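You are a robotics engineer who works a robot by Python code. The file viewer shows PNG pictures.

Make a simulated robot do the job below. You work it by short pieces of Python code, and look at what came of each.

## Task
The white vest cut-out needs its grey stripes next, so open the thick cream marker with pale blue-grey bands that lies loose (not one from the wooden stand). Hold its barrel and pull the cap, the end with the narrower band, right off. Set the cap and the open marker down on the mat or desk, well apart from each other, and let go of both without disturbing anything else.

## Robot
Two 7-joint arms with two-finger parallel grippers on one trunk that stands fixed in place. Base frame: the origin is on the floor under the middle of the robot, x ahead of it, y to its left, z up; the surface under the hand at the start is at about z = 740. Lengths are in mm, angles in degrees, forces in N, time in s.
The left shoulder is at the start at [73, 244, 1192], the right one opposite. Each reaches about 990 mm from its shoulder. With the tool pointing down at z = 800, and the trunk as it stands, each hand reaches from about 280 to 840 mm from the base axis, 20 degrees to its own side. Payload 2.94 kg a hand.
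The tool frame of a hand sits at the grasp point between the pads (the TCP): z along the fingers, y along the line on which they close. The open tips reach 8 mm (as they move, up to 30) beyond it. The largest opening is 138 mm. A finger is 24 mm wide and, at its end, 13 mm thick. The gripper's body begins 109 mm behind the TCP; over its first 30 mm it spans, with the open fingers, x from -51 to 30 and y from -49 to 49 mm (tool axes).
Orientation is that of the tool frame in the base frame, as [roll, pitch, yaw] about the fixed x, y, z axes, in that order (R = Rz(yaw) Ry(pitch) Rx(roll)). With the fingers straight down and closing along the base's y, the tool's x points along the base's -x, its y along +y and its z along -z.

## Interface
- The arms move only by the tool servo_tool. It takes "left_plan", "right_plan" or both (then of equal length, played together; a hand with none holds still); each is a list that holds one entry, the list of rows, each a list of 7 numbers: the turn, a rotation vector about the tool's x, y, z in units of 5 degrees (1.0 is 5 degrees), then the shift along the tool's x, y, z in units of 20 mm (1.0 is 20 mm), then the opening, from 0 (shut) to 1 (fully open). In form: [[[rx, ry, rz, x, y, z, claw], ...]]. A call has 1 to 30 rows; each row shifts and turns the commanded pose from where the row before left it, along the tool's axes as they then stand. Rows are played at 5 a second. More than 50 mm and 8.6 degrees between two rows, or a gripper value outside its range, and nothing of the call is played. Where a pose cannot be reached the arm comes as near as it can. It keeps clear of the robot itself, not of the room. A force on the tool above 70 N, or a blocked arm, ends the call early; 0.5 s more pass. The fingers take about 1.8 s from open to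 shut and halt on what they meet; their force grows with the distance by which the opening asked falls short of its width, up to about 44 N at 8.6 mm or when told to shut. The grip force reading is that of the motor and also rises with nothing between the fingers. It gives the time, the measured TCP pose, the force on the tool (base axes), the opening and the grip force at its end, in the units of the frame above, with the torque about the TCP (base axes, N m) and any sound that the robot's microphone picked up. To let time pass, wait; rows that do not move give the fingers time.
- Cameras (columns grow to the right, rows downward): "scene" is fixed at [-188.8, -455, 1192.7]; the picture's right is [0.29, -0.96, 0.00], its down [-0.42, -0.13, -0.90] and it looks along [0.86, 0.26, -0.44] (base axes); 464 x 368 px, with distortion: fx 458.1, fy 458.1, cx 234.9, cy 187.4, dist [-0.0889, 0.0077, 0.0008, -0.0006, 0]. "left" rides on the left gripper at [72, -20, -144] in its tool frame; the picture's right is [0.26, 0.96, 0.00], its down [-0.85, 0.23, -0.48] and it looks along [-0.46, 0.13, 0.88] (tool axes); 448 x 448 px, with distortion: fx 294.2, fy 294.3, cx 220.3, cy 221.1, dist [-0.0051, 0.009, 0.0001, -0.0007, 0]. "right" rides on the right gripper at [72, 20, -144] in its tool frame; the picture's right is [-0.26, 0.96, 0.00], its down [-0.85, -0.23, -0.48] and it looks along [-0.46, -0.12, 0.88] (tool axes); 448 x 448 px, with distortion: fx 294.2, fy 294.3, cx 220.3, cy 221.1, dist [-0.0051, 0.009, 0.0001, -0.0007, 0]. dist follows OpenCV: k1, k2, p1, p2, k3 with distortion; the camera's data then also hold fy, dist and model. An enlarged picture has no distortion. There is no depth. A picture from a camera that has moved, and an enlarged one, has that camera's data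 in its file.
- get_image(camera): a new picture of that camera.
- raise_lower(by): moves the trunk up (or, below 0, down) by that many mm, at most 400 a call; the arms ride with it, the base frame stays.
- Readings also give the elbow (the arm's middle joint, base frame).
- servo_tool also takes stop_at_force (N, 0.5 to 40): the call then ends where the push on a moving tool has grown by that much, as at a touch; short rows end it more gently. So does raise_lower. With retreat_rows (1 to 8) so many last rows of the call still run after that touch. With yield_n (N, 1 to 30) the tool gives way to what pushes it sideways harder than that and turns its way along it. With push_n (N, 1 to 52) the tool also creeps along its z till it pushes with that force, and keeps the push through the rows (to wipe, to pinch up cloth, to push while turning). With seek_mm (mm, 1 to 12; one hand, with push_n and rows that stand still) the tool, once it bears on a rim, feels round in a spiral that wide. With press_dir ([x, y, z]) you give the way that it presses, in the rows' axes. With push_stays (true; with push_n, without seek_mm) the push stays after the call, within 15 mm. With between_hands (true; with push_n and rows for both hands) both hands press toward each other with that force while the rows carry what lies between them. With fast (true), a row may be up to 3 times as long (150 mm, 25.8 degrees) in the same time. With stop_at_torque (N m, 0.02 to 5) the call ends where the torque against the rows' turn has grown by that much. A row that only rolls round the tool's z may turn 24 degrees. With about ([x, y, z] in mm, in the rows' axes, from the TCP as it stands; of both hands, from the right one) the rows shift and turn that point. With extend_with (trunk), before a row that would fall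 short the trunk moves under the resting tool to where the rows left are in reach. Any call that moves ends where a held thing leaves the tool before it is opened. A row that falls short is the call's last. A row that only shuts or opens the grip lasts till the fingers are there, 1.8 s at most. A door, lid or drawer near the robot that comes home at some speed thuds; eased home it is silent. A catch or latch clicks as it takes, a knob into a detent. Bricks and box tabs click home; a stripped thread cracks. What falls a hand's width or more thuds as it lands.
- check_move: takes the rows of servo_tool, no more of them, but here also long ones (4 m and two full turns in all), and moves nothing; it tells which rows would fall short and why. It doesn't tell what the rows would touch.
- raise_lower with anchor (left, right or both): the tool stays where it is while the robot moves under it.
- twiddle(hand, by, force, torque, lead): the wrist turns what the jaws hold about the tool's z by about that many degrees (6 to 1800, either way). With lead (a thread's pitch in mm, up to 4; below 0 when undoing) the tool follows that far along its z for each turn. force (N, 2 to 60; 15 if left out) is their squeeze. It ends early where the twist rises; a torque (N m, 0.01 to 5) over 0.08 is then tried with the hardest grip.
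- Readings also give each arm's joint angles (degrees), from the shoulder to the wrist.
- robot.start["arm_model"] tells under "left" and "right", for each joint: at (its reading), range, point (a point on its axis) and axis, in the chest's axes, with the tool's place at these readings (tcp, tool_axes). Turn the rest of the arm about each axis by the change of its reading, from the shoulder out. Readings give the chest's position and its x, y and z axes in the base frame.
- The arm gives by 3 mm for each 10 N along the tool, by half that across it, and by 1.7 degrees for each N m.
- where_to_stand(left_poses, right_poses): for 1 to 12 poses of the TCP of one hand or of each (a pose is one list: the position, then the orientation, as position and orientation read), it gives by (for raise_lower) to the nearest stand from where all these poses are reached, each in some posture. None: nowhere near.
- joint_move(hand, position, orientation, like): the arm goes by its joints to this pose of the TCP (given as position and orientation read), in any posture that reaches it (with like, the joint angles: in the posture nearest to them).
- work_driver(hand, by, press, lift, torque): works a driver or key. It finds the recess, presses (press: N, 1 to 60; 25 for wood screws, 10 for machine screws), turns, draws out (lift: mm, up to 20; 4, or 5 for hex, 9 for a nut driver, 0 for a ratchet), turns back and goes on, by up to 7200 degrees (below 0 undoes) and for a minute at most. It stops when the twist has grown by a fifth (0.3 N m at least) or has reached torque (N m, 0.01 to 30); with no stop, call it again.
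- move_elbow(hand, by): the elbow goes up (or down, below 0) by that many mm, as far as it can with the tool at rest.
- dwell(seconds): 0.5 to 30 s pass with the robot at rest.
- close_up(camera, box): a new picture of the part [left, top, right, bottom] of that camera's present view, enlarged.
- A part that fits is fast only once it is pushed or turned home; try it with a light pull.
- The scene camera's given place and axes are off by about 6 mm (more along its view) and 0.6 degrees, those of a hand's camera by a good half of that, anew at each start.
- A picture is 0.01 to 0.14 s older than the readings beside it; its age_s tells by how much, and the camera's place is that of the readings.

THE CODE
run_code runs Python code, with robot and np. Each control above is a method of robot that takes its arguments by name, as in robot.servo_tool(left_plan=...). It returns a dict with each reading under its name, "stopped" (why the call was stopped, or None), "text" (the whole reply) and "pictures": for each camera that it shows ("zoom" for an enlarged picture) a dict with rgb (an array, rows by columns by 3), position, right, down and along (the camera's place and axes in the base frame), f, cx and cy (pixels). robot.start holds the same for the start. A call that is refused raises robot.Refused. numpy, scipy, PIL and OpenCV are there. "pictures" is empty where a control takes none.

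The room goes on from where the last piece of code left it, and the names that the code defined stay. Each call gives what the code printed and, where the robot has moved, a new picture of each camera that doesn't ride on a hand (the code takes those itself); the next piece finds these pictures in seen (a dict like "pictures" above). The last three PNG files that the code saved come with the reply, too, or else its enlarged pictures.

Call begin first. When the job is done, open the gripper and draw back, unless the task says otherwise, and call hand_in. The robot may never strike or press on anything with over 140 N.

Request:
begin()

```text
The code runs in /workdir/runs/start0.
time_s: 0.0
left_position: [508.4, -36.6, 1001.9]
left_orientation: [180.0, -0.1, -180.0]
left_force: [-0.6, 0.6, 0.4]
left_moment: [0.01, 0.0, 0.0]
left_grip_width: 138.0
left_grip_force: 0.1
left_joint angles: [78.6, 24.8, -48.1, 109.9, 84.2, -115.1, 95.0]
left_elbow: [438.6, 284.7, 1118.9]
right_position: [363.1, -416.7, 985.6]
right_orientation: [180.0, 0.0, 179.9]
right_force: [-0.3, 0.1, 0.6]
right_moment: [0.01, 0.0, 0.0]
right_grip_width: 138.1
right_grip_force: 0.0
right_joint angles: [39.2, 118.8, -34.3, 143.7, 108.3, -70.3, 45.4]
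right_elbow: [65.0, -581.6, 1349.1]
trunk travel left (down, up): [-350.0, 384.0]
chest position: [31.2, -0.5, 1179.5]
chest axes: [[0.9963, 0.0002, -0.0854], [-0.0002, 1.0, 0.0003], [0.0854, -0.0003, 0.9963]]
at 0 s; pictures: scene
```

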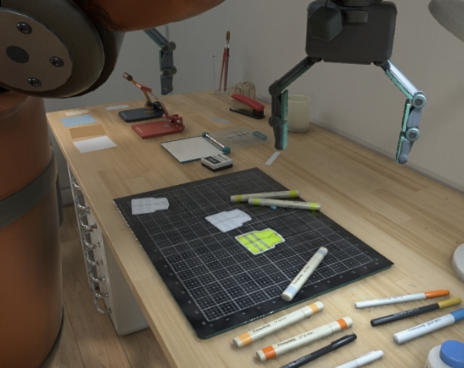

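```python
from PIL import Image
import pickle
def save(p,name,scale=1):
    im=Image.fromarray(np.array(p['rgb']).astype('uint8'))
    if scale!=1: im=im.resize((int(im.width*scale),int(im.height*scale)),Image.LANCZOS)
    im.save(name)
for c in ['left','right']:
    r=robot.get_image(camera=c)
    p=r['pictures'][c]
    save(p,c+'.png',2)
    print({k:v for k,v in p.items() if k!='rgb'})
r=robot.close_up(camera='scene',box=[200,170,464,368])
save(r['pictures']['zoom'],'z.png')
print(r['text'])
print(robot.start.keys())
print(robot.start['arm_model'])
```

```text
{'position': array([ 435.8,  -55.6, 1148.4]), 'right': array([-2.612e-01,  9.653e-01, -6.000e-04]), 'down': array([0.8489, 0.23  , 0.4759]), 'along': array([ 0.4595,  0.1238, -0.8795]), 'f': 294.2, 'cx': 220.3, 'cy': 221.1, 'fy': 294.3, 'dist': array([-0.0051,  0.009 ,  0.0001, -0.0007,  0.    ]), 'model': 'radial', 'age_s': 0.092}
{'position': array([ 290.3, -398.2, 1128.2]), 'right': array([2.625e-01, 9.649e-01, 5.000e-04]), 'down': array([ 0.8485, -0.2311,  0.476 ]), 'along': array([ 0.4595, -0.1244, -0.8795]), 'f': 294.2, 'cx': 220.3, 'cy': 221.1, 'fy': 294.3, 'dist': array([-0.0051,  0.009 ,  0.0001, -0.0007,  0.    ]), 'model': 'radial', 'age_s': 0.106}
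1.70 times; it has an f, cx and cy of its own
dict_keys(['stopped', 'text', 'time_s', 'left_position', 'left_orientation', 'left_force', 'left_moment', 'left_grip_width', 'left_grip_force', 'left_joint angles', 'left_elbow', 'right_position', 'right_orientation', 'right_force', 'right_moment', 'right_grip_width', 'right_grip_force', 'right_joint angles', 'right_elbow', 'trunk travel left (down, up)', 'chest position', 'chest axes', 'pictures', 'arm_model'])
{'left': {'at': [78.58, 24.85, -48.14, 109.85, 84.19, -115.05, 94.97], 'range': [[-66.0, 170.0], [-23.0, 147.0], [-147.0, 147.0], [2.0, 144.0], [-164.0, 164.0], [-115.0, 115.0], [-172.0, 172.0]], 'point': [[19.7, 175.3, 0.0], [41.1, 244.1, 16.7], [150.2, 264.9, 0.1], [412.1, 285.2, -26.3], [430.9, 181.3, 19.4], [469.0, -36.5, 122.6], [473.7, -36.5, 67.8]], 'axis': [[0.0001, -0.9554, -0.2952], [0.1978, -0.2894, 0.9366], [-0.9715, -0.1853, 0.1479], [-0.0601, -0.4112, -0.9096], [0.1142, 0.9024, -0.4155], [-0.9926, 0.0865, -0.0849], [-0.0852, 0.0002, 0.9964]], 'slides': [False, False, False, False, False, False, False], 'tcp': [490.9, -36.5, -133.5], 'tool_axes': [[-0.9964, -0.0002, -0.0852], [-0.0002, 1.0, -0.0003], [0.0852, -0.0002, -0.9964]]}, 'right': {'at': [39.19, 118.78, -34.31, 143.7, 108.33, -70.27, 45.39], 'range': [[-66.0, 170.0], [-23.0, 147.0], [-147.0, 147.0], [2.0, 144.0], [-164.0, 164.0], [-115.0, 115.0], [-172.0, 172.0]], 'point': [[19.6, -174.6, 0.1], [33.5, -247.0, 4.9], [19.2, -347.0, 54.1], [17.2, -582.7, 173.0], [116.1, -527.4, 153.4], [324.2, -416.1, 91.5], [328.9, -416.1, 36.7]], 'axis': [[-0.0001, -0.9552, 0.2958], [-0.7749, -0.1869, -0.6038], [-0.1272, -0.8897, 0.4386], [-0.0747, 0.4495, 0.8902], [0.688, 0.6694, -0.2803], [0.7087, -0.7028, 0.0611], [0.0853, -0.0005, -0.9964]], 'slides': [False, False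, False, False, False, False, False], 'tcp': [346.2, -416.2, -164.6], 'tool_axes': [[-0.9964, 0.0007, -0.0853], [0.0008, 1.0, -0.0005], [0.0853, -0.0005, -0.9964]]}}
at 0 s; pictures: left.png, right.png, z.png
```

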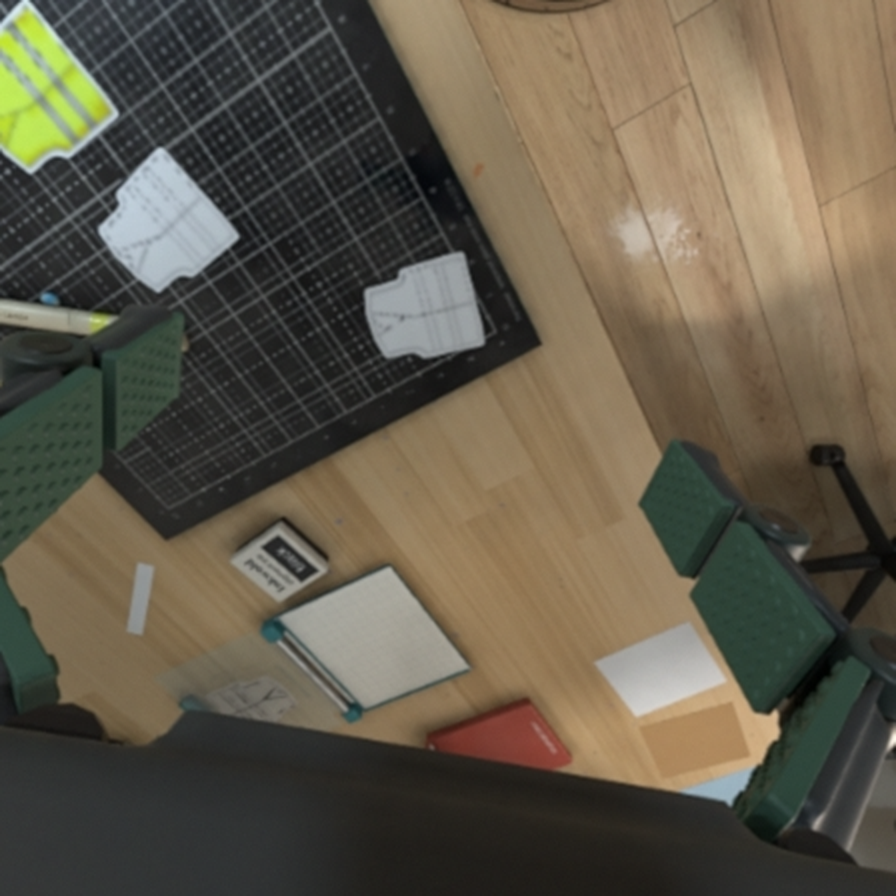

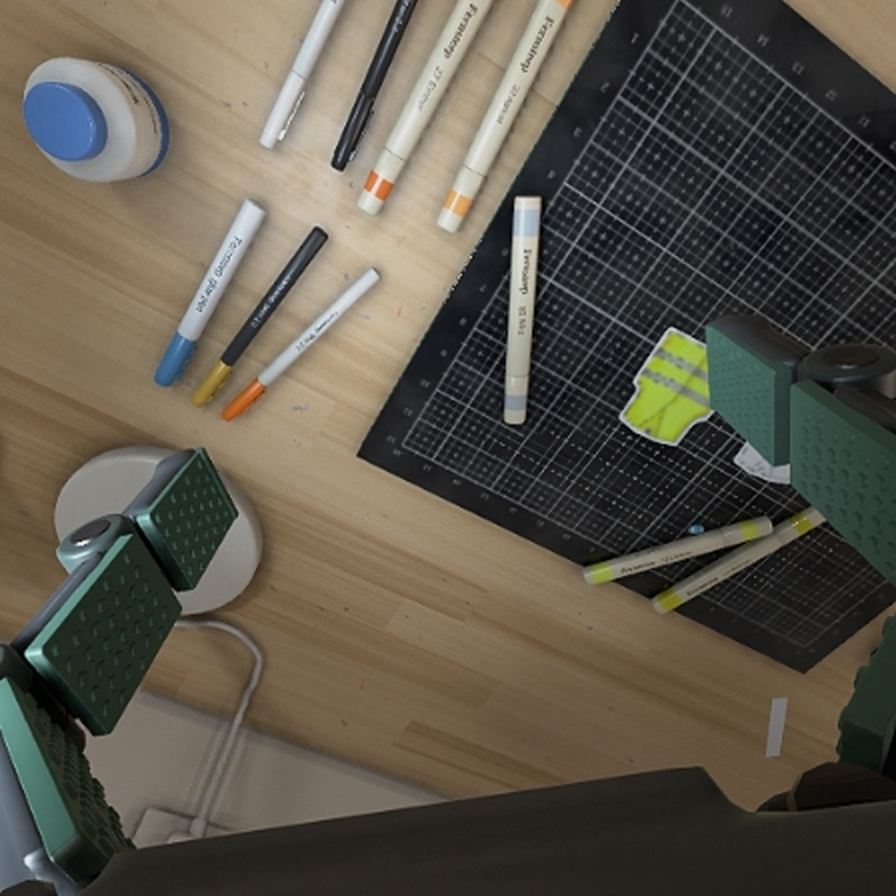

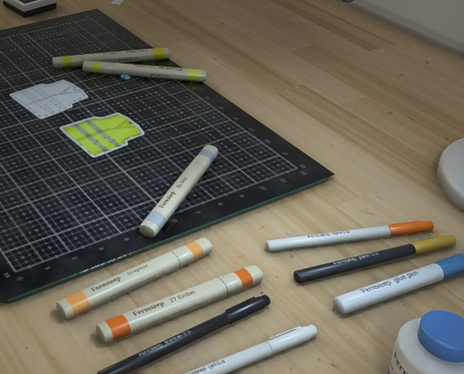

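```python
r=robot.close_up(camera='right',box=[195,85,330,220])
zr=r['pictures']['zoom'];save(zr,'z1.png',2);print({k:v for k,v in zr.items() if k!='rgb'},zr['rgb'].shape)
r=robot.close_up(camera='scene',box=[265,235,345,310])
zs=r['pictures']['zoom'];save(zs,'z2.png',2);print({k:v for k,v in zs.items() if k!='rgb'},zs['rgb'].shape)
r=robot.get_image(camera='scene');save(r['pictures']['scene'],'s.png',2)
```

```text
{'position': array([ 290.3, -398.2, 1128.2]), 'right': array([2.625e-01, 9.649e-01, 5.000e-04]), 'down': array([ 0.8485, -0.2311,  0.476 ]), 'along': array([ 0.4595, -0.1244, -0.8795]), 'f': 974.9, 'cx': 83.6, 'cy': 451.4, 'age_s': 0.106} (448, 448, 3)
{'position': array([-188.8, -455. , 1192.7]), 'right': array([ 0.29 , -0.957,  0.   ]), 'down': array([-0.4184, -0.1268, -0.8994]), 'along': array([ 0.8607,  0.2608, -0.4372]), 'f': 2243.4, 'cx': -114.6, 'cy': -233.5, 'age_s': 0.101} (374, 464, 3)
at 0 s; pictures: z1.png, z2.png, s.png
```

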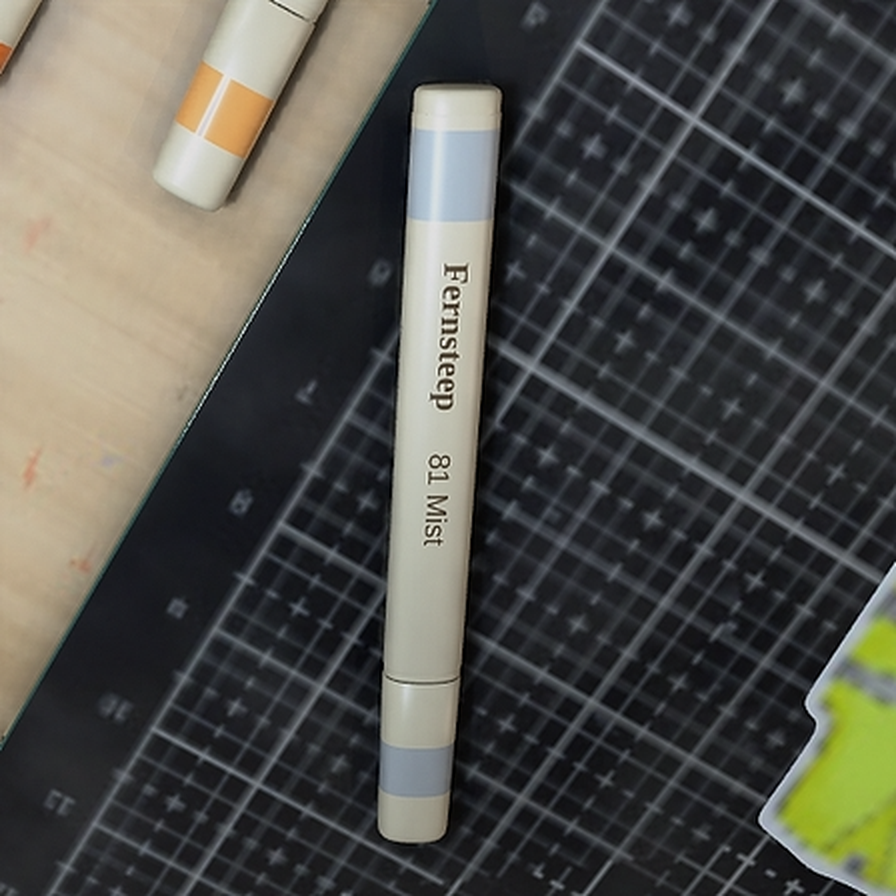

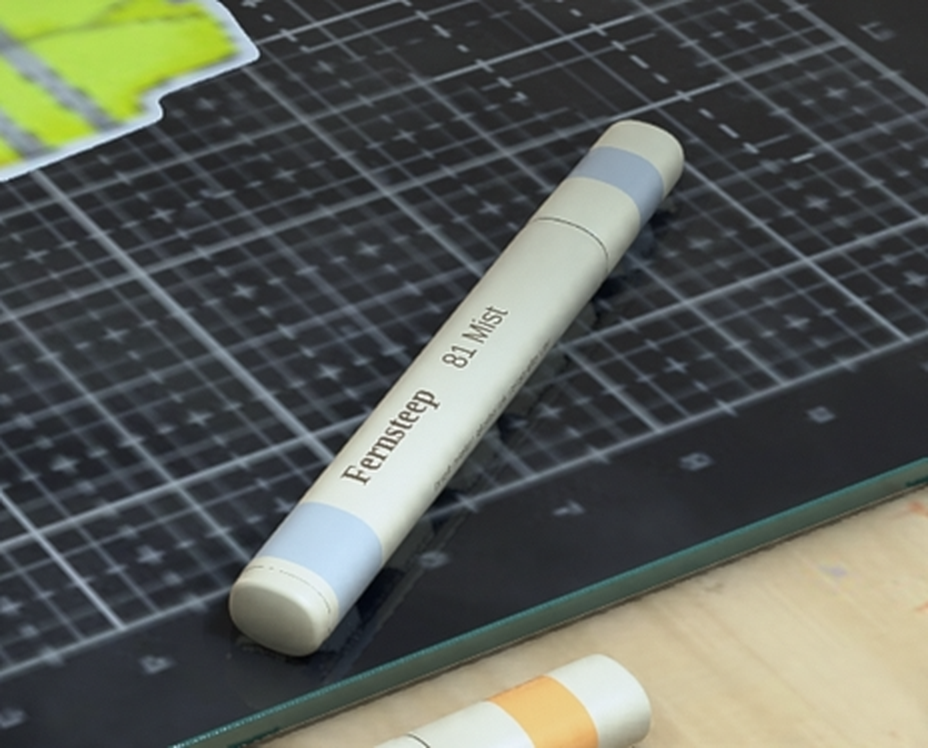

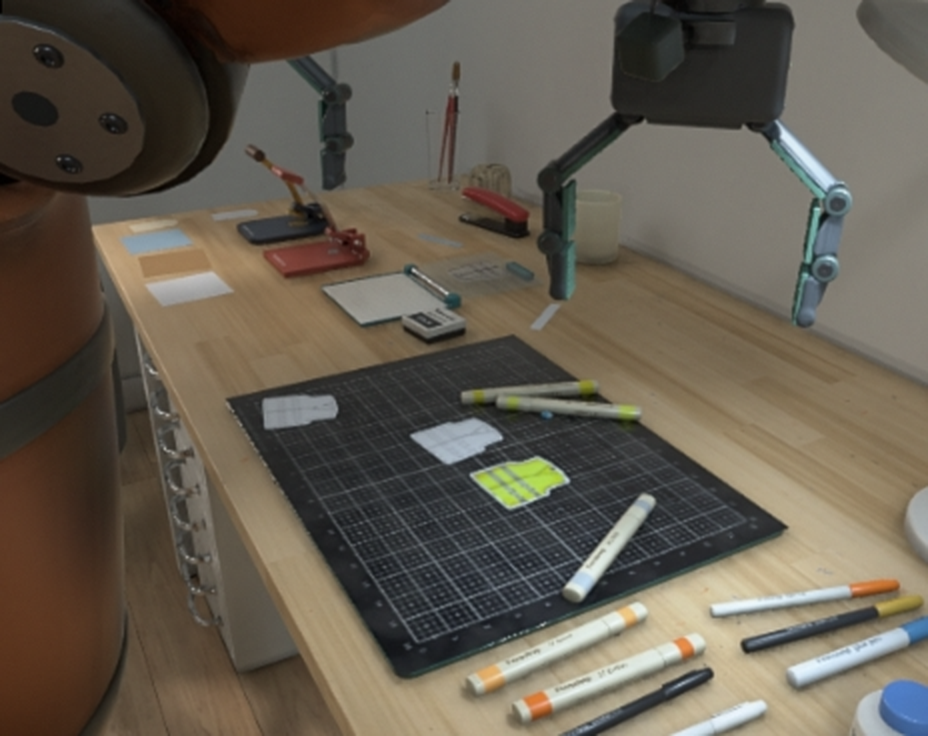

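```python
import cv2
from scipy.spatial.transform import Rotation as Rot
def ray(p,u,v,s=1):
    u=(u+0.5)/s-0.5; v=(v+0.5)/s-0.5
    if 'dist' in p and p['dist'] is not None:
        K=np.array([[p['f'],0,p['cx']],[0,p.get('fy',p['f']),p['cy']],[0,0,1]])
        x,y=cv2.undistortPoints(np.array([[[u,v]]],float),K,np.array(p['dist'],float))[0,0]
    else:
        x=(u-p['cx'])/p['f']; y=(v-p['cy'])/p['f']
    d=np.array(p['along'])+x*np.array(p['right'])+y*np.array(p['down'])
    return np.array(p['position'],float),d/np.linalg.norm(d)
def onz(p,u,v,z,s=1):
    o,d=ray(p,u,v,s); return o+d*(z-o[2])/d[2]
def tri(*rays):
    A=np.zeros((3,3));b=np.zeros(3)
    for o,d in rays:
        M=np.eye(3)-np.outer(d,d);A+=M;b+=M@o
    X=np.linalg.solve(A,b)
    return X.round(1),[round(float(np.linalg.norm(np.cross(X-o,d))),1) for o,d in rays]
def proj(p,X):
    d=np.array(X,float)-p['position']; z=d@p['along']
    return np.array([p['cx']+p['f']*(d@p['right'])/z,p['cy']+p['f']*(d@p['down'])/z])
print('seam',tri(ray(zr,421,679,2),ray(zs,570,222,2)))
print('F',tri(ray(zr,455,272,2),ray(zs,357,475,2)))
print('t',tri(ray(zr,434,543,2),ray(zs,498,312,2)))
S=robot.get_image(camera='scene')['pictures']['scene']
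R0=robot.get_image(camera='right')['pictures']['right']
L0=robot.get_image(camera='left')['pictures']['left']
print('mat corner FR',tri(ray(R0,358,455,2),ray(S,787,526,2)))
print('mat corner FL',tri(ray(R0,805,671,2),ray(S,514,336,2),ray(L0,167,539,2)))
print('mat corner NL',tri(ray(S,226,399,2),ray(L0,541,344,2)))
for z in (748,752,756,760):
    print(z,[onz(zr,u,v,z,2).round(1) for u,v in [(457,85),(421,679),(413,842),(384,680),(460,680)]])
```

```text
seam (array([ 446.5, -394.6,  761.3]), [7.2, 7.2])
F (array([ 370.1, -372.5,  761.3]), [7.2, 7.2])
t (array([ 419.7, -386.5,  760.1]), [7.4, 7.4])
mat corner FR (array([ 485.5, -521.4,  746.5]), [6.4, 6.4])
mat corner FL (array([ 795.4, -201.4,  754.1]), [8.7, 10.3, 5.0])
mat corner NL (array([551.4,  43.7, 750. ]), [4.8, 4.8])
748 [array([ 340.4, -357.4,  748. ]), array([ 451.5, -387. ,  748. ]), array([ 488.3, -396.4,  748. ]), array([ 449.7, -394.5,  748. ]), array([ 453.8, -379.2,  748. ])]
752 [array([ 339.9, -357.8,  752. ]), array([ 449.8, -387.1,  752. ]), array([ 486.2, -396.4,  752. ]), array([ 448. , -394.5,  752. ]), array([ 452.1, -379.4,  752. ])]
756 [array([ 339.4, -358.3,  756. ]), array([ 448.1, -387.2,  756. ]), array([ 484.2, -396.4,  756. ]), array([ 446.3, -394.6,  756. ]), array([ 450.4, -379.6,  756. ])]
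760 [array([ 338.9, -358.7,  760. ]), array([ 446.4, -387.3,  760. ]), array([ 482.1, -396.4,  760. ]), array([ 444.6, -394.6,  760. ]), array([ 448.7, -379.8,  760. ])]
at 0 s; pictures: none, as the robot has not moved
```

```python
def Rof(o): return Rot.from_euler('xyz',o,degrees=True).as_matrix()
def Eof(R): return Rot.from_matrix(R).as_euler('xyz',degrees=True)
ST=dict(robot.start)
def upd(r):
    for k,v in r.items():
        if k not in('pictures',): ST[k]=v
    return r
def pose(h): return np.array(ST[h+'_position'],float),Rof(ST[h+'_orientation'])
def mkR(az,lean=0):
    # az: heading (deg) toward which -x tool (the camera's view) points; lean: fingers tilt toward that heading
    a=np.radians(az);l=np.radians(lean)
    d=np.array([np.cos(a),np.sin(a),0]);up=np.array([0,0,1.])
    z=-up*np.cos(l)+d*np.sin(l); x=-(d*np.cos(l)+up*np.sin(l))
    return np.column_stack([x,np.cross(z,x),z])
def rows(p0,R0,p1,R1,g,step=25,astep=6,n=None):
    rv=Rot.from_matrix(R0.T@R1).as_rotvec()
    if n is None: n=max(1,int(np.ceil(max(np.linalg.norm(p1-p0)/step,np.degrees(np.linalg.norm(rv))/astep))))
    out=[];R=R0.copy();dR=Rot.from_rotvec(rv/n).as_matrix()
    for i in range(n):
        out.append([float(x) for x in list(np.degrees(rv/n)/5)+list(R.T@(p1-p0)/n/20)+[g]]);R=R@dR
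    return out
G={'left':1.0,'right':1.0}
def show(r,hs=('left','right')):
    print('t',r.get('time_s'),'stopped',r.get('stopped'))
    for h in hs:
        print(' ',h,r[h+'_position'],r[h+'_orientation'],'F',r[h+'_force'],'M',r[h+'_moment'],'w',r[h+'_grip_width'],'gf',r[h+'_grip_force'],'\n     q',r[h+'_joint angles'],'elb',r[h+'_elbow'])
    for l in r['text'].split('\n'):
        if 'sound' in l.lower() or 'short' in l.lower() or 'heard' in l.lower(): print('  !',l)
def go(h,p1,R1=None,g=None,step=25,astep=6,check=False,hold=0,**kw):
    p0,R0=pose(h)
    if R1 is None:R1=R0
    if g is None:g=G[h]
    rw=rows(p0,R0,np.array(p1,float),R1,g,step,astep)+[[0,0,0,0,0,0,g]]*hold
    if check:
        r=robot.check_move(**{h+'_plan':[rw]});print(r['text']);return r
    G[h]=g
    r=upd(robot.servo_tool(**{h+'_plan':[rw]},**kw));show(r,(h,));return r
print(Eof(mkR(0)),Eof(mkR(-90,15)))
print('lamp base',onz(R0,158,530,760,2),'glue',onz(R0,110,120,745,2))
go('left',[480,-60,1000],mkR(-90,35),check=True)
go('left',[450,-80,880],mkR(-90,15),check=True)
go('right',[450,-180,880],mkR(90,15),check=True)
go('right',[373,-367,780],mkR(-14.7,10),check=True)
```

```text
[180.   0. 180.] [180.  15.  90.]
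lamp base [ 499.19932185 -681.5798287   760.        ] glue [ 238.97480373 -579.57656589  745.        ]
every row is in reach
every row is in reach
every row is in reach
right hand would fall short: row 3, 4, 5, 6, 7 (row 3: joint 2, 4 at its end (1 is at the shoulder); short by 20.0 mm and 2.0 degrees; another posture of the arm reaches the last pose; with extend_with the robot looks for a place from which the rows are in reach)
at 0 s; pictures: scene
```

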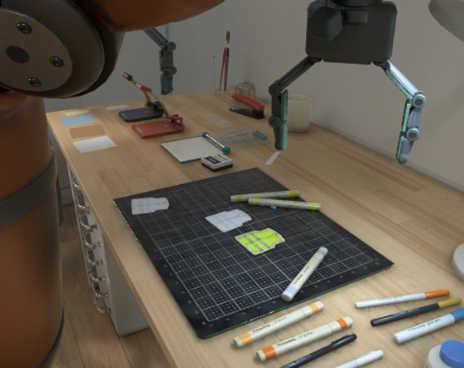

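```python
go('left',[480,-20,1020],mkR(-90,40))
L1=robot.get_image(camera='left')['pictures']['left'];save(L1,'left.png',2)
```

```text
t 4.0 stopped None
  left [480.8, -20.0, 1021.9] [179.6, 40.1, 89.7] F [-0.4, 0.5, 0.3] M [0.0, 0.01, 0.02] w 138.0 gf 0.1 
     q [61.1, 48.6, -39.2, 130.4, 88.9, -74.0, -3.5] elb [367.6, 454.2, 1079.2]
at 4 s; pictures: scene, left.png
```

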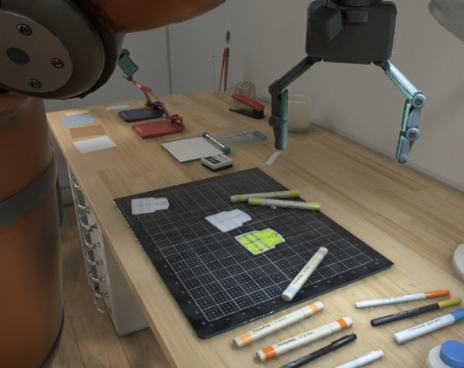

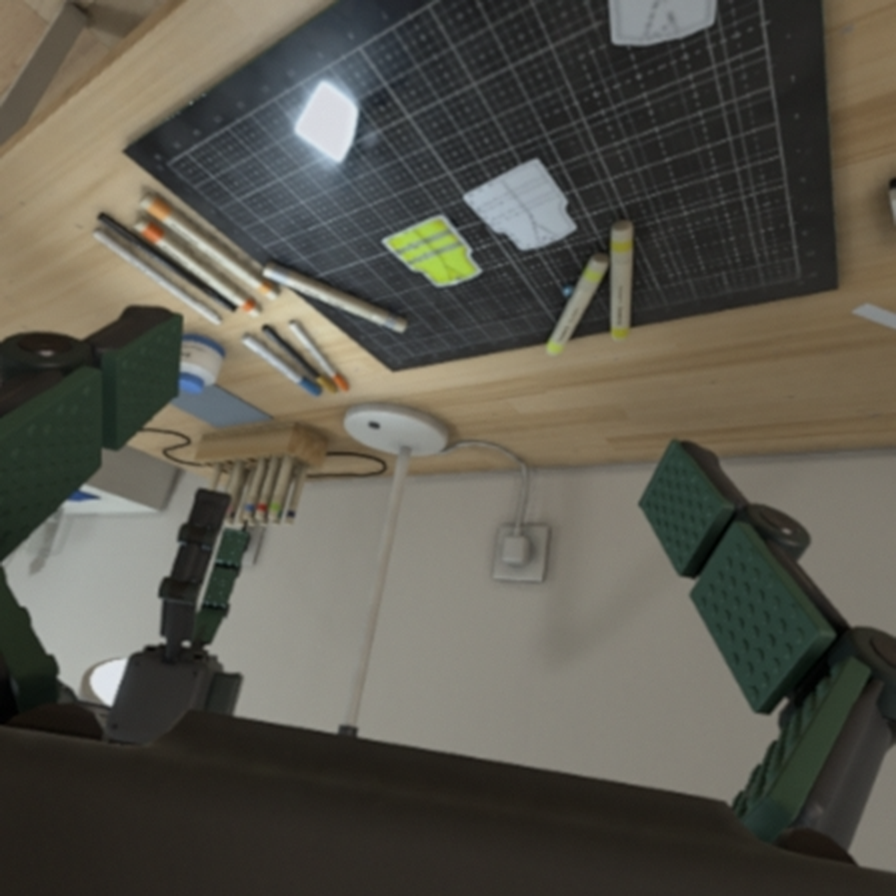

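```python
print(tri(ray(L1,112,682,2),ray(S,940,40,2)))
print('lamp joint',ray(L1,347,732,2))
o,d=ray(L1,112,682,2)
for y in (-520,-560,-600,-650,-700): print(o+d*(y-o[1])/d[1])
o,d=ray(L1,347,732,2)
for y in (-650,-700): print(o+d*(y-o[1])/d[1])
print('lamp base',tri(ray(L1,397,428,2),ray(R0,158,530,2)))
print('mat corner FR',tri(ray(R0,358,455,2),ray(L1,392,370,2)))
print('mat corner FL',tri(ray(R0,805,671,2),ray(L1,838,289,2),ray(L0,167,539,2)))
print('mat corner NR',tri(ray(S,400,677,2),ray(L1,124,151,2)))
r=robot.close_up(camera='left',box=[20,270,200,400]);save(r['pictures']['zoom'],'z1.png',2)
r=robot.close_up(camera='left',box=[120,110,220,190]);zl=r['pictures']['zoom'];save(zl,'z2.png',2)
```

```text
(array([ 277.7, -535.6, 1144.5]), [10.5, 10.5])
lamp joint (array([ 460.5,  128.7, 1086. ]), array([ 0.07257454, -0.99365431,  0.08593047]))
[ 281.24521582 -520.         1132.91768545]
[ 270.19204584 -560.         1135.81071369]
[ 259.13887586 -600.         1138.70374193]
[ 245.32241339 -650.         1142.32002723]
[ 231.50595091 -700.         1145.93631252]
[ 517.37470513 -650.         1153.3413808 ]
[ 521.02660607 -700.         1157.66534258]
lamp base (array([ 504.7, -691.8,  743.7]), [3.4, 3.4])
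mat corner FR (array([ 477. , -512.2,  747.1]), [5.7, 5.7])
mat corner FL (array([ 793.4, -194.4,  753.9]), [5.7, 4.9, 4.2])
mat corner NR (array([ 229.7, -272.9,  744.6]), [7.2, 7.2])
at 4 s; pictures: z1.png, z2.png
```

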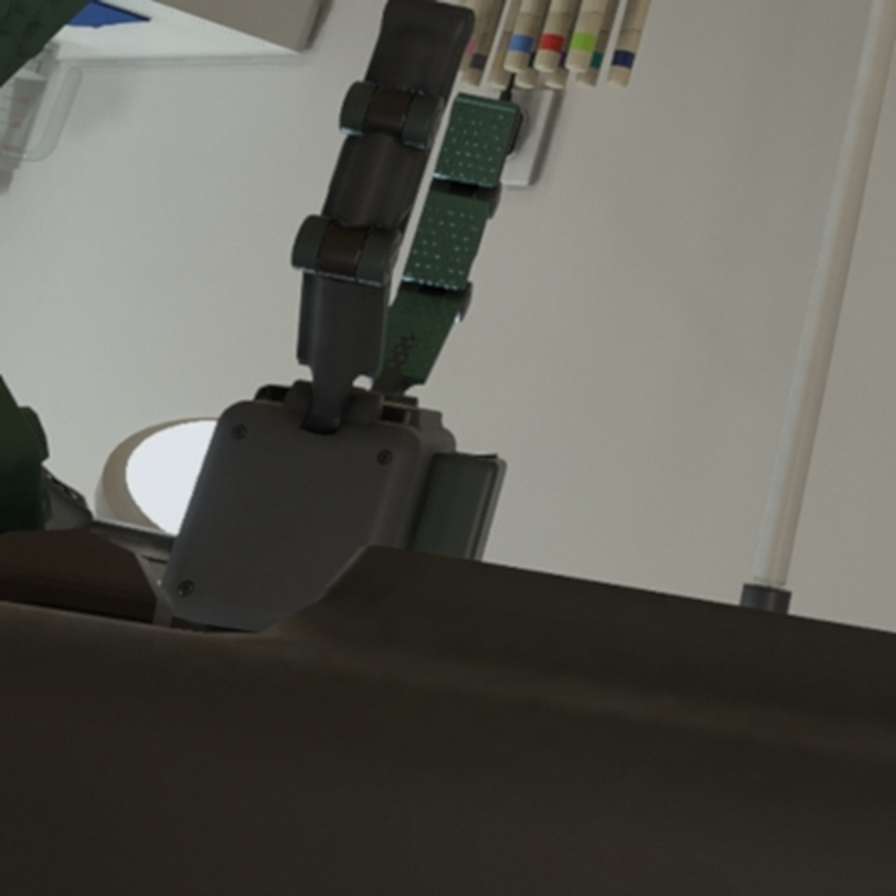

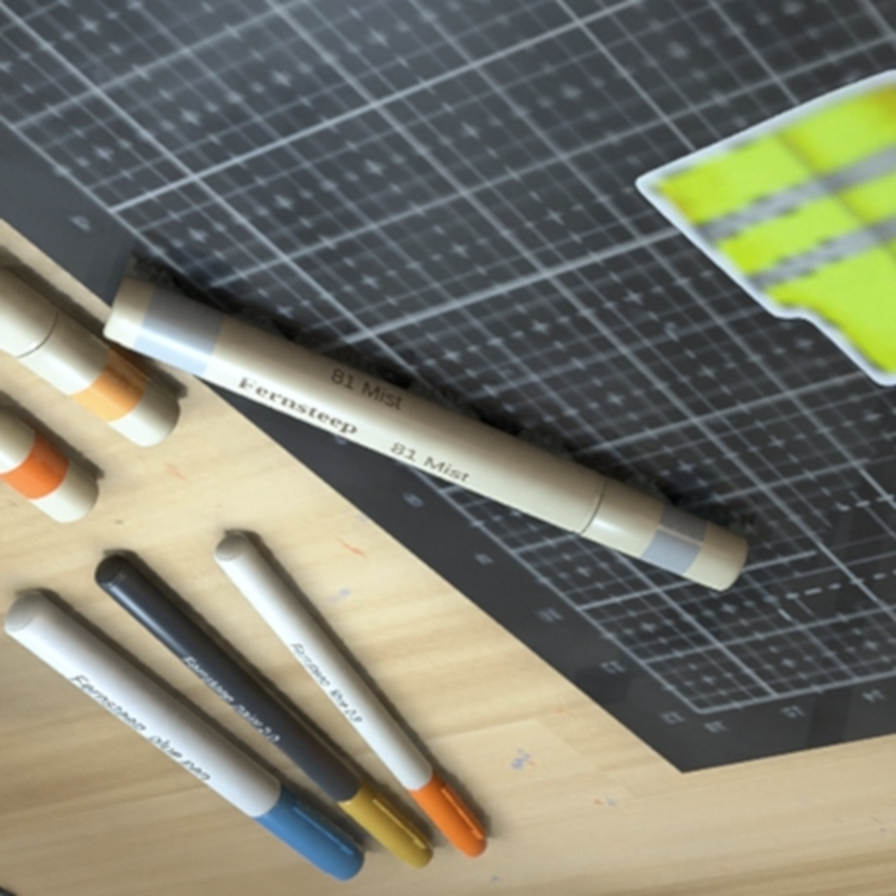

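```python
go('left',[580,-80,1100],mkR(-115,65),check=True)
go('left',[580,-80,1100],mkR(-115,65))
L2=robot.get_image(camera='left')['pictures']['left'];save(L2,'left.png',2)
```

```text
every row is in reach
t 5.8 stopped None
  left [580.7, -81.5, 1098.7] [-179.5, 65.1, 65.6] F [0.5, -1.0, 0.7] M [-0.01, 0.02, 0.03] w 138.0 gf 0.1 
     q [69.1, 29.9, -28.5, 84.9, 117.7, -84.5, -49.6] elb [415.0, 341.3, 1076.6]
at 6 s; pictures: scene, left.png
```

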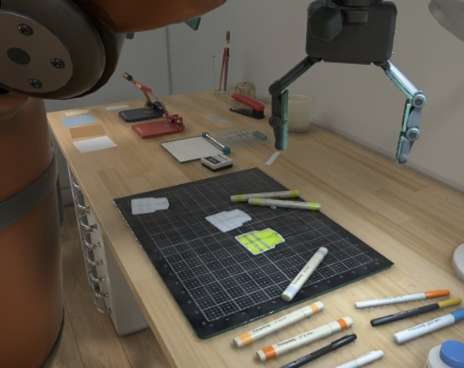

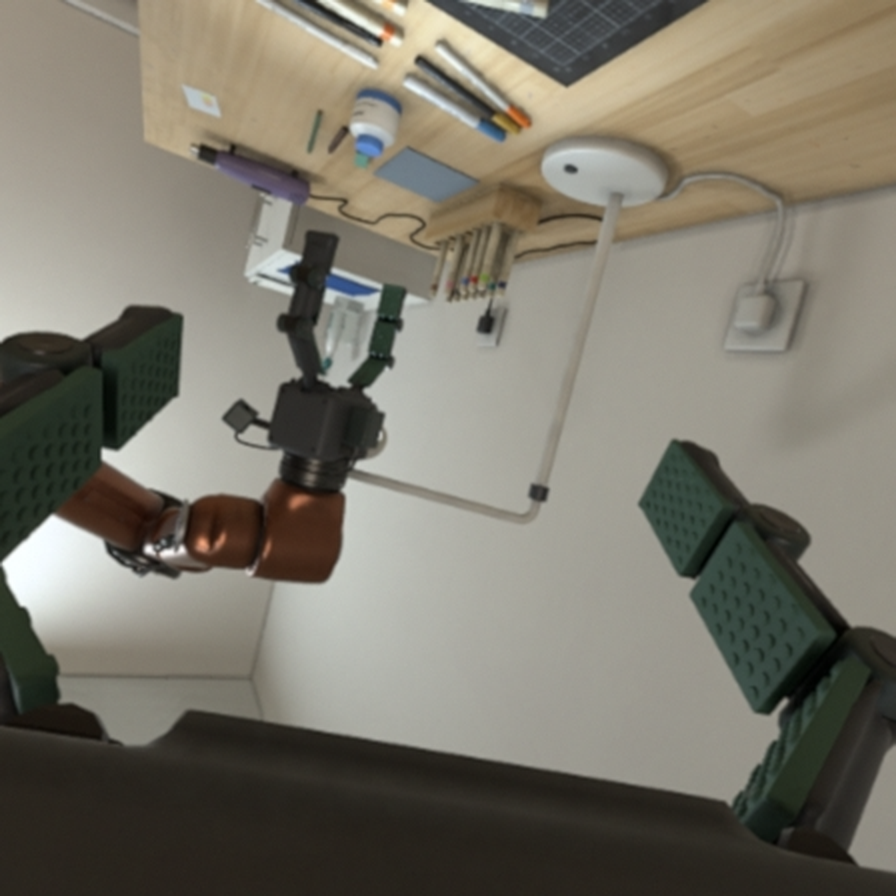

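```python
c=go('right',[440,-310,1000],mkR(-14.7,0),check=True)
if 'every row' in c['text']:
    go('right',[440,-310,1000],mkR(-14.7,0))
    L2=robot.get_image(camera='left')['pictures']['left'];save(L2,'left.png',2)
    R1=robot.get_image(camera='right')['pictures']['right'];save(R1,'right.png',2)
    print(ST['chest position'],ST['chest axes'])
```

```text
every row is in reach
t 7.6 stopped None
  right [439.2, -311.3, 1000.5] [-180.0, -0.2, 165.5] F [-0.6, 0.9, 0.9] M [-0.03, -0.03, 0.01] w 138.1 gf 0.0 
     q [54.8, 83.6, -32.6, 137.5, 101.6, -98.7, 82.3] elb [222.5, -588.7, 1200.5]
[30.9, -0.2, 1178.5] [[0.9963, 0.0, -0.0858], [0.0001, 1.0, 0.0003], [0.0858, -0.0003, 0.9963]]
at 8 s; pictures: scene, left.png, right.png
```

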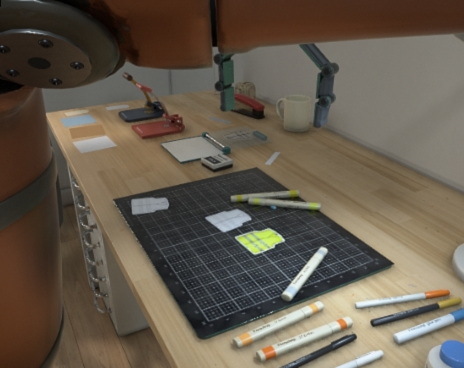

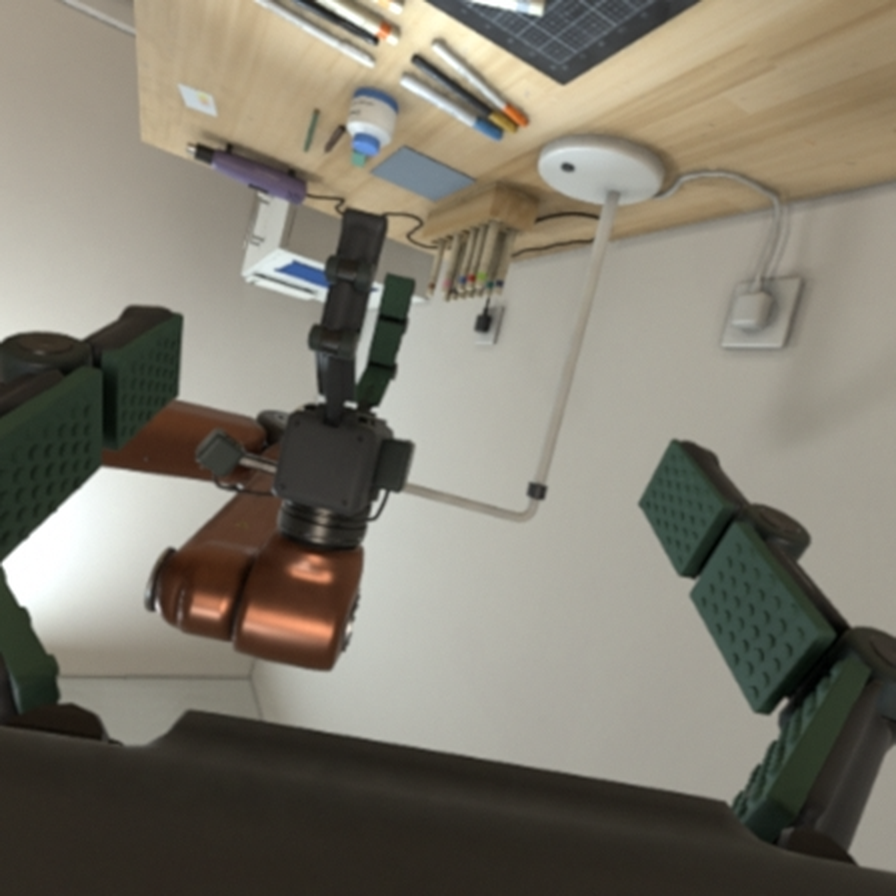

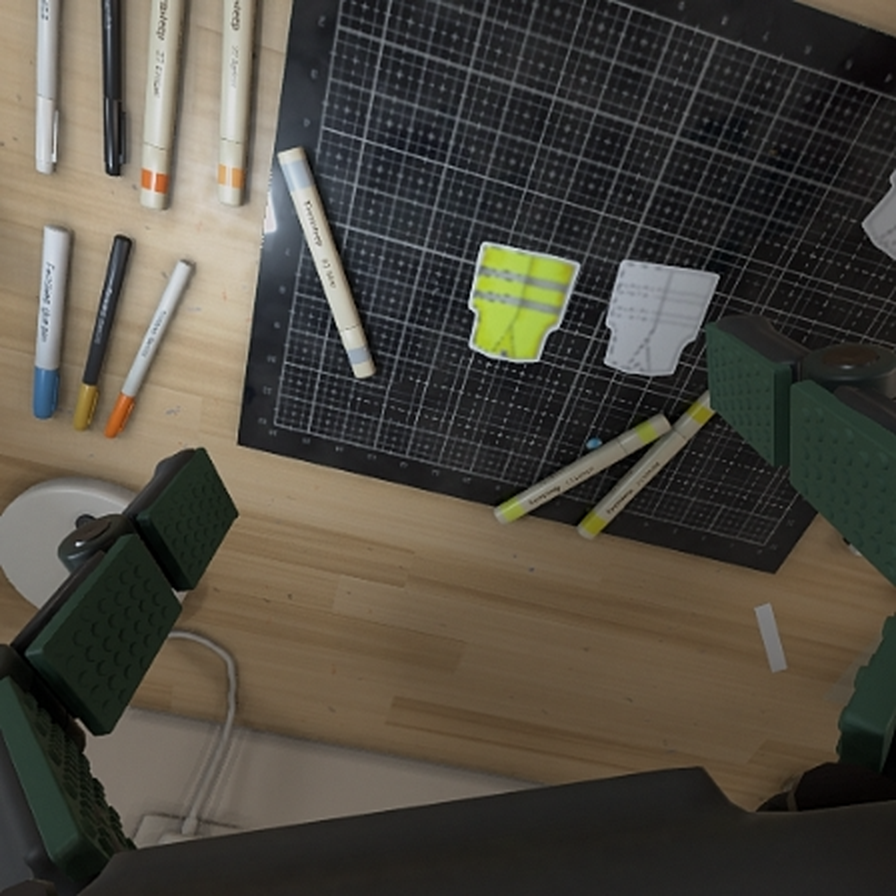

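```python
print('head',tri(ray(L1,125,684,2),ray(L2,348,436,2)))
print('head 3',tri(ray(L1,125,684,2),ray(L2,348,436,2),ray(S,960,30,2)))
print('joint',tri(ray(L1,347,732,2),ray(L2,537,491,2)))
for uv in [(858,12),(880,50),(927,82)]:
    o,d=ray(S,*uv,2);print(uv,[(o+d*(x-o[0])/d[0]).round() for x in (200,250,300,350)])
for uv in [(387,440),(350,474),(450,499),(530,517)]:
    o,d=ray(L2,*uv,2);print(uv,[(o+d*(x-o[1])/d[1]).round() for x in (-550,-600,-650,-700)])
for uv in [(83,685),(120,657)]:
    o,d=ray(L1,*uv,2);print(uv,[(o+d*(x-o[1])/d[1]).round() for x in (-550,-600,-650,-700)])
print(L2['position'])
r=robot.close_up(camera='left',box=[80,170,230,320]);save(r['pictures']['zoom'],'z1.png',2)
print(r['text'])
print(ST['text'])
```

```text
head (array([ 250.2, -686.2, 1150.8]), [6.0, 6.0])
head 3 (array([ 300.8, -550.9, 1146.5]), [19.2, 15.0, 12.4])
joint (array([ 523.4, -733.2, 1162.7]), [2.1, 2.1])
(858, 12) [array([ 200., -491., 1170.]), array([ 250., -495., 1167.]), array([ 300., -500., 1164.]), array([ 350., -504., 1161.])]
(880, 50) [array([ 200., -501., 1156.]), array([ 250., -506., 1152.]), array([ 300., -512., 1147.]), array([ 350., -518., 1142.])]
(927, 82) [array([ 200., -520., 1146.]), array([ 250., -528., 1140.]), array([ 300., -536., 1134.]), array([ 350., -545., 1128.])]
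(387, 440) [array([ 367., -550., 1138.]), array([ 346., -600., 1142.]), array([ 325., -650., 1145.]), array([ 304., -700., 1149.])]
(350, 474) [array([ 332., -550., 1188.]), array([ 308., -600., 1196.]), array([ 284., -650., 1203.]), array([ 261., -700., 1210.])]
(450, 499) [array([ 457., -550., 1183.]), array([ 443., -600., 1190.]), array([ 429., -650., 1197.]), array([ 416., -700., 1204.])]
(530, 517) [array([ 547., -550., 1178.]), array([ 540., -600., 1184.]), array([ 534., -650., 1191.]), array([ 527., -700., 1197.])]
(83, 685) [array([ 248., -550., 1142.]), array([ 233., -600., 1146.]), array([ 217., -650., 1150.]), array([ 201., -700., 1154.])]
(120, 657) [array([ 272., -550., 1112.]), array([ 258., -600., 1114.]), array([ 244., -650., 1116.]), array([ 231., -700., 1117.])]
[ 629.1   74.4 1096. ]
2.99 times; it has an f, cx and cy of its own
time_s: 7.6
left_position: [580.4, -80.7, 1099.3]
left_orientation: [-179.7, 65.1, 65.6]
left_force: [-0.2, -0.5, 0.7]
left_moment: [-0.04, 0.0, 0.0]
left_grip_width: 138.0
left_grip_force: 0.1
left_joint angles: [69.1, 29.9, -28.5, 85.0, 117.6, -84.3, -49.6]
left_elbow: [417.6, 341.7, 1078.1]
right_position: [439.2, -311.3, 1000.5]
right_orientation: [-180.0, -0.2, 165.5]
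right_force: [-0.6, 0.9, 0.9]
right_moment: [-0.03, -0.03, 0.01]
right_grip_width: 138.1
right_grip_force: 0.0
right_joint angles: [54.8, 83.6, -32.6, 137.5, 101.6, -98.7, 82.3]
right_elbow: [222.5, -588.7, 1200.5]
right joints allow a turn about the tool's z of: [90.0, -250.0]
trunk travel left (down, up): [-350.0, 384.0]
chest position: [30.9, -0.2, 1178.5]
chest axes: [[0.9963, 0.0, -0.0858], [0.0001, 1.0, 0.0003], [0.0858, -0.0003, 0.9963]]
at 8 s; pictures: z1.png
```

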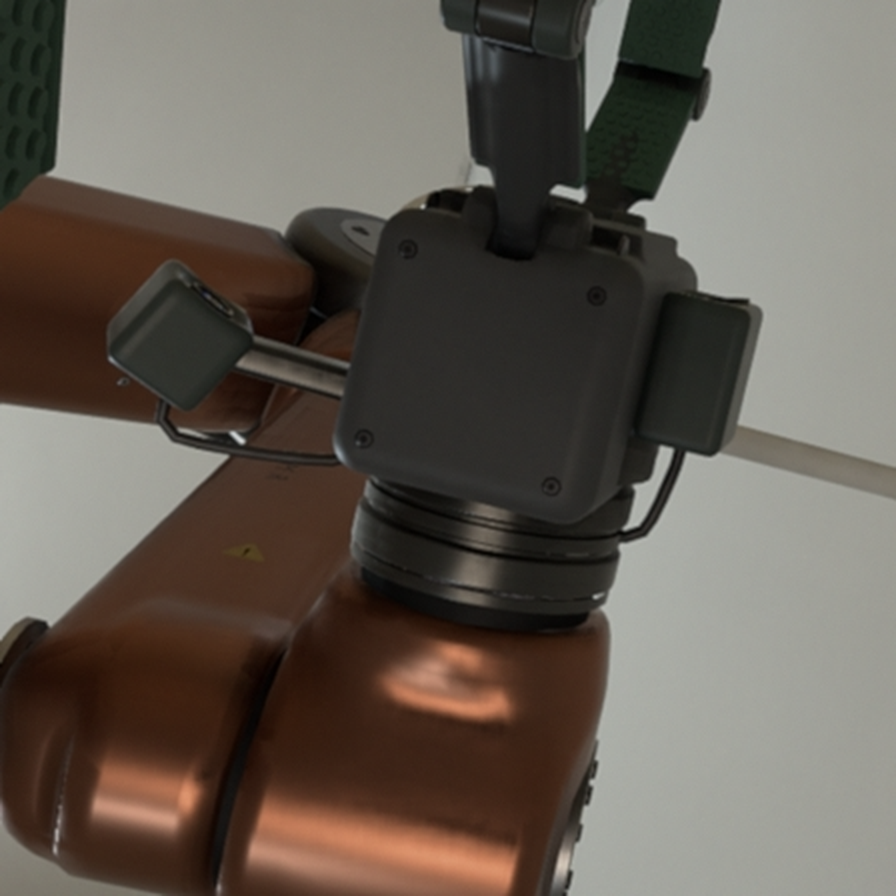

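```python
AM=robot.start['arm_model']
def fk(h,q,cp=None,ca=None):
    m=AM[h]
    if cp is None: cp=np.array(ST['chest position'])
    if ca is None: ca=np.array(ST['chest axes']).T
    R=np.eye(3);t=np.zeros(3);pts=[];axs=[]
    for i in range(7):
        p=np.array(m['point'][i]);a=np.array(m['axis'][i]);a=a/np.linalg.norm(a)
        pts.append(cp+ca@(R@p+t));axs.append(ca@R@a)
        Ri=Rot.from_rotvec(a*np.radians(q[i]-m['at'][i])).as_matrix()
        t=t+R@(p-Ri@p);R=R@Ri
    return cp+ca@(R@np.array(m['tcp'])+t),ca@R@np.array(m['tool_axes']).T,np.array(pts),np.array(axs)
p,R,pts,axs=fk('right',ST['right_joint angles'])
print(p,Eof(R));print(pts.round());print(axs.round(2))
for X in pts[2:]: print((proj(L2,X)*2).round())
from scipy.optimize import least_squares
def ik(h,P,Rt,q0,cp=None,ca=None,ez=None,q3=None):
    lo,hi=np.array(AM[h]['range']).T
    def f(q):
        p,R,pts,_=fk(h,q,cp,ca)
        e=list(p-P)+list(300*Rot.from_matrix(R.T@Rt).as_rotvec())+list(0.002*(q-q0))
        if ez is not None:e.append(0.1*(pts[3][2]-ez))
        if q3 is not None:e.append(0.5*(q[2]-q3))
        return e
    s=least_squares(f,np.clip(q0,lo+.01,hi-.01),bounds=(lo,hi))
    return s.x,np.linalg.norm(s.fun[:6])
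q=np.array(ST['right_joint angles'])
for ez in (1230,1260,1300,1350,1400):
    q,e=ik('right',p,R,q,ez=ez);pp=fk('right',q)[2];print(ez,q.round(),round(e,1),pp[3].round(),pp[4].round())
```

```text
[ 438.7195447  -310.12996898 1000.73178489] [-179.89124261   -0.20529444  165.52254754]
[[  50. -175. 1177.]
 [  69. -246. 1184.]
 [ 106. -352. 1187.]
 [ 222. -589. 1200.]
 [ 291. -500. 1223.]
 [ 440. -310. 1258.]
 [ 439. -310. 1203.]]
[[ 0.03 -0.96  0.29]
 [-0.64 -0.24 -0.73]
 [ 0.33 -0.94  0.02]
 [-0.24 -0.06  0.97]
 [ 0.37  0.92  0.15]
 [ 0.93 -0.38 -0.  ]
 [-0.   -0.   -1.  ]]
[ 53. 415.]
[286. 460.]
[290. 495.]
[308. 610.]
[325. 538.]
1230 [ 62.  87. -42. 138. 103. -94.  81.] 0.0 [ 216. -589. 1230.] [ 287. -500. 1244.]
1260 [ 72.  90. -54. 138. 104. -89.  80.] 0.0 [ 211. -586. 1260.] [ 284. -498. 1264.]
1300 [ 91.  93. -77. 139. 104. -82.  79.] 0.0 [ 206. -578. 1300.] [ 281. -492. 1292.]
1350 [ 119.   92. -109.  138.  106.  -73.   77.] 0.0 [ 201. -561. 1350.] [ 278. -479. 1326.]
1400 [ 140.   87. -134.  137.  108.  -64.   74.] 0.0 [ 199. -535. 1400.] [ 277. -460. 1361.]
at 8 s; pictures: none, as the robot has not moved
```

```python
r=upd(robot.move_elbow(hand='right',by=160));print(r['text'])
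S2=robot.get_image(camera='scene')['pictures']['scene'];save(S2,'s.png',2)
L3=robot.get_image(camera='left')['pictures']['left'];save(L3,'left.png',2)
```

```text
time_s: 10.4
left_position: [580.6, -80.5, 1099.3]
left_orientation: [-179.7, 65.1, 65.6]
left_force: [0.7, 0.6, 0.6]
left_moment: [-0.03, 0.0, 0.01]
left_grip_width: 138.0
left_grip_force: 0.2
left_joint angles: [69.1, 30.1, -28.8, 84.9, 117.8, -84.1, -49.8]
left_elbow: [417.0, 339.4, 1079.7]
right_position: [439.7, -311.4, 1000.0]
right_orientation: [-180.0, -0.1, 165.6]
right_force: [1.3, 0.3, 0.1]
right_moment: [-0.02, 0.02, -0.01]
right_grip_width: 138.1
right_grip_force: 0.0
right_joint angles: [124.0, 91.1, -115.3, 138.1, 105.7, -71.0, 76.4]
right_elbow: [201.9, -557.9, 1361.4]
trunk travel left (down, up): [-350.0, 384.0]
chest position: [30.0, 0.2, 1178.6]
chest axes: [[0.9964, 0.0, -0.085], [0.0, 1.0, 0.0002], [0.085, -0.0002, 0.9964]]
at 10 s; pictures: scene, s.png, left.png
```

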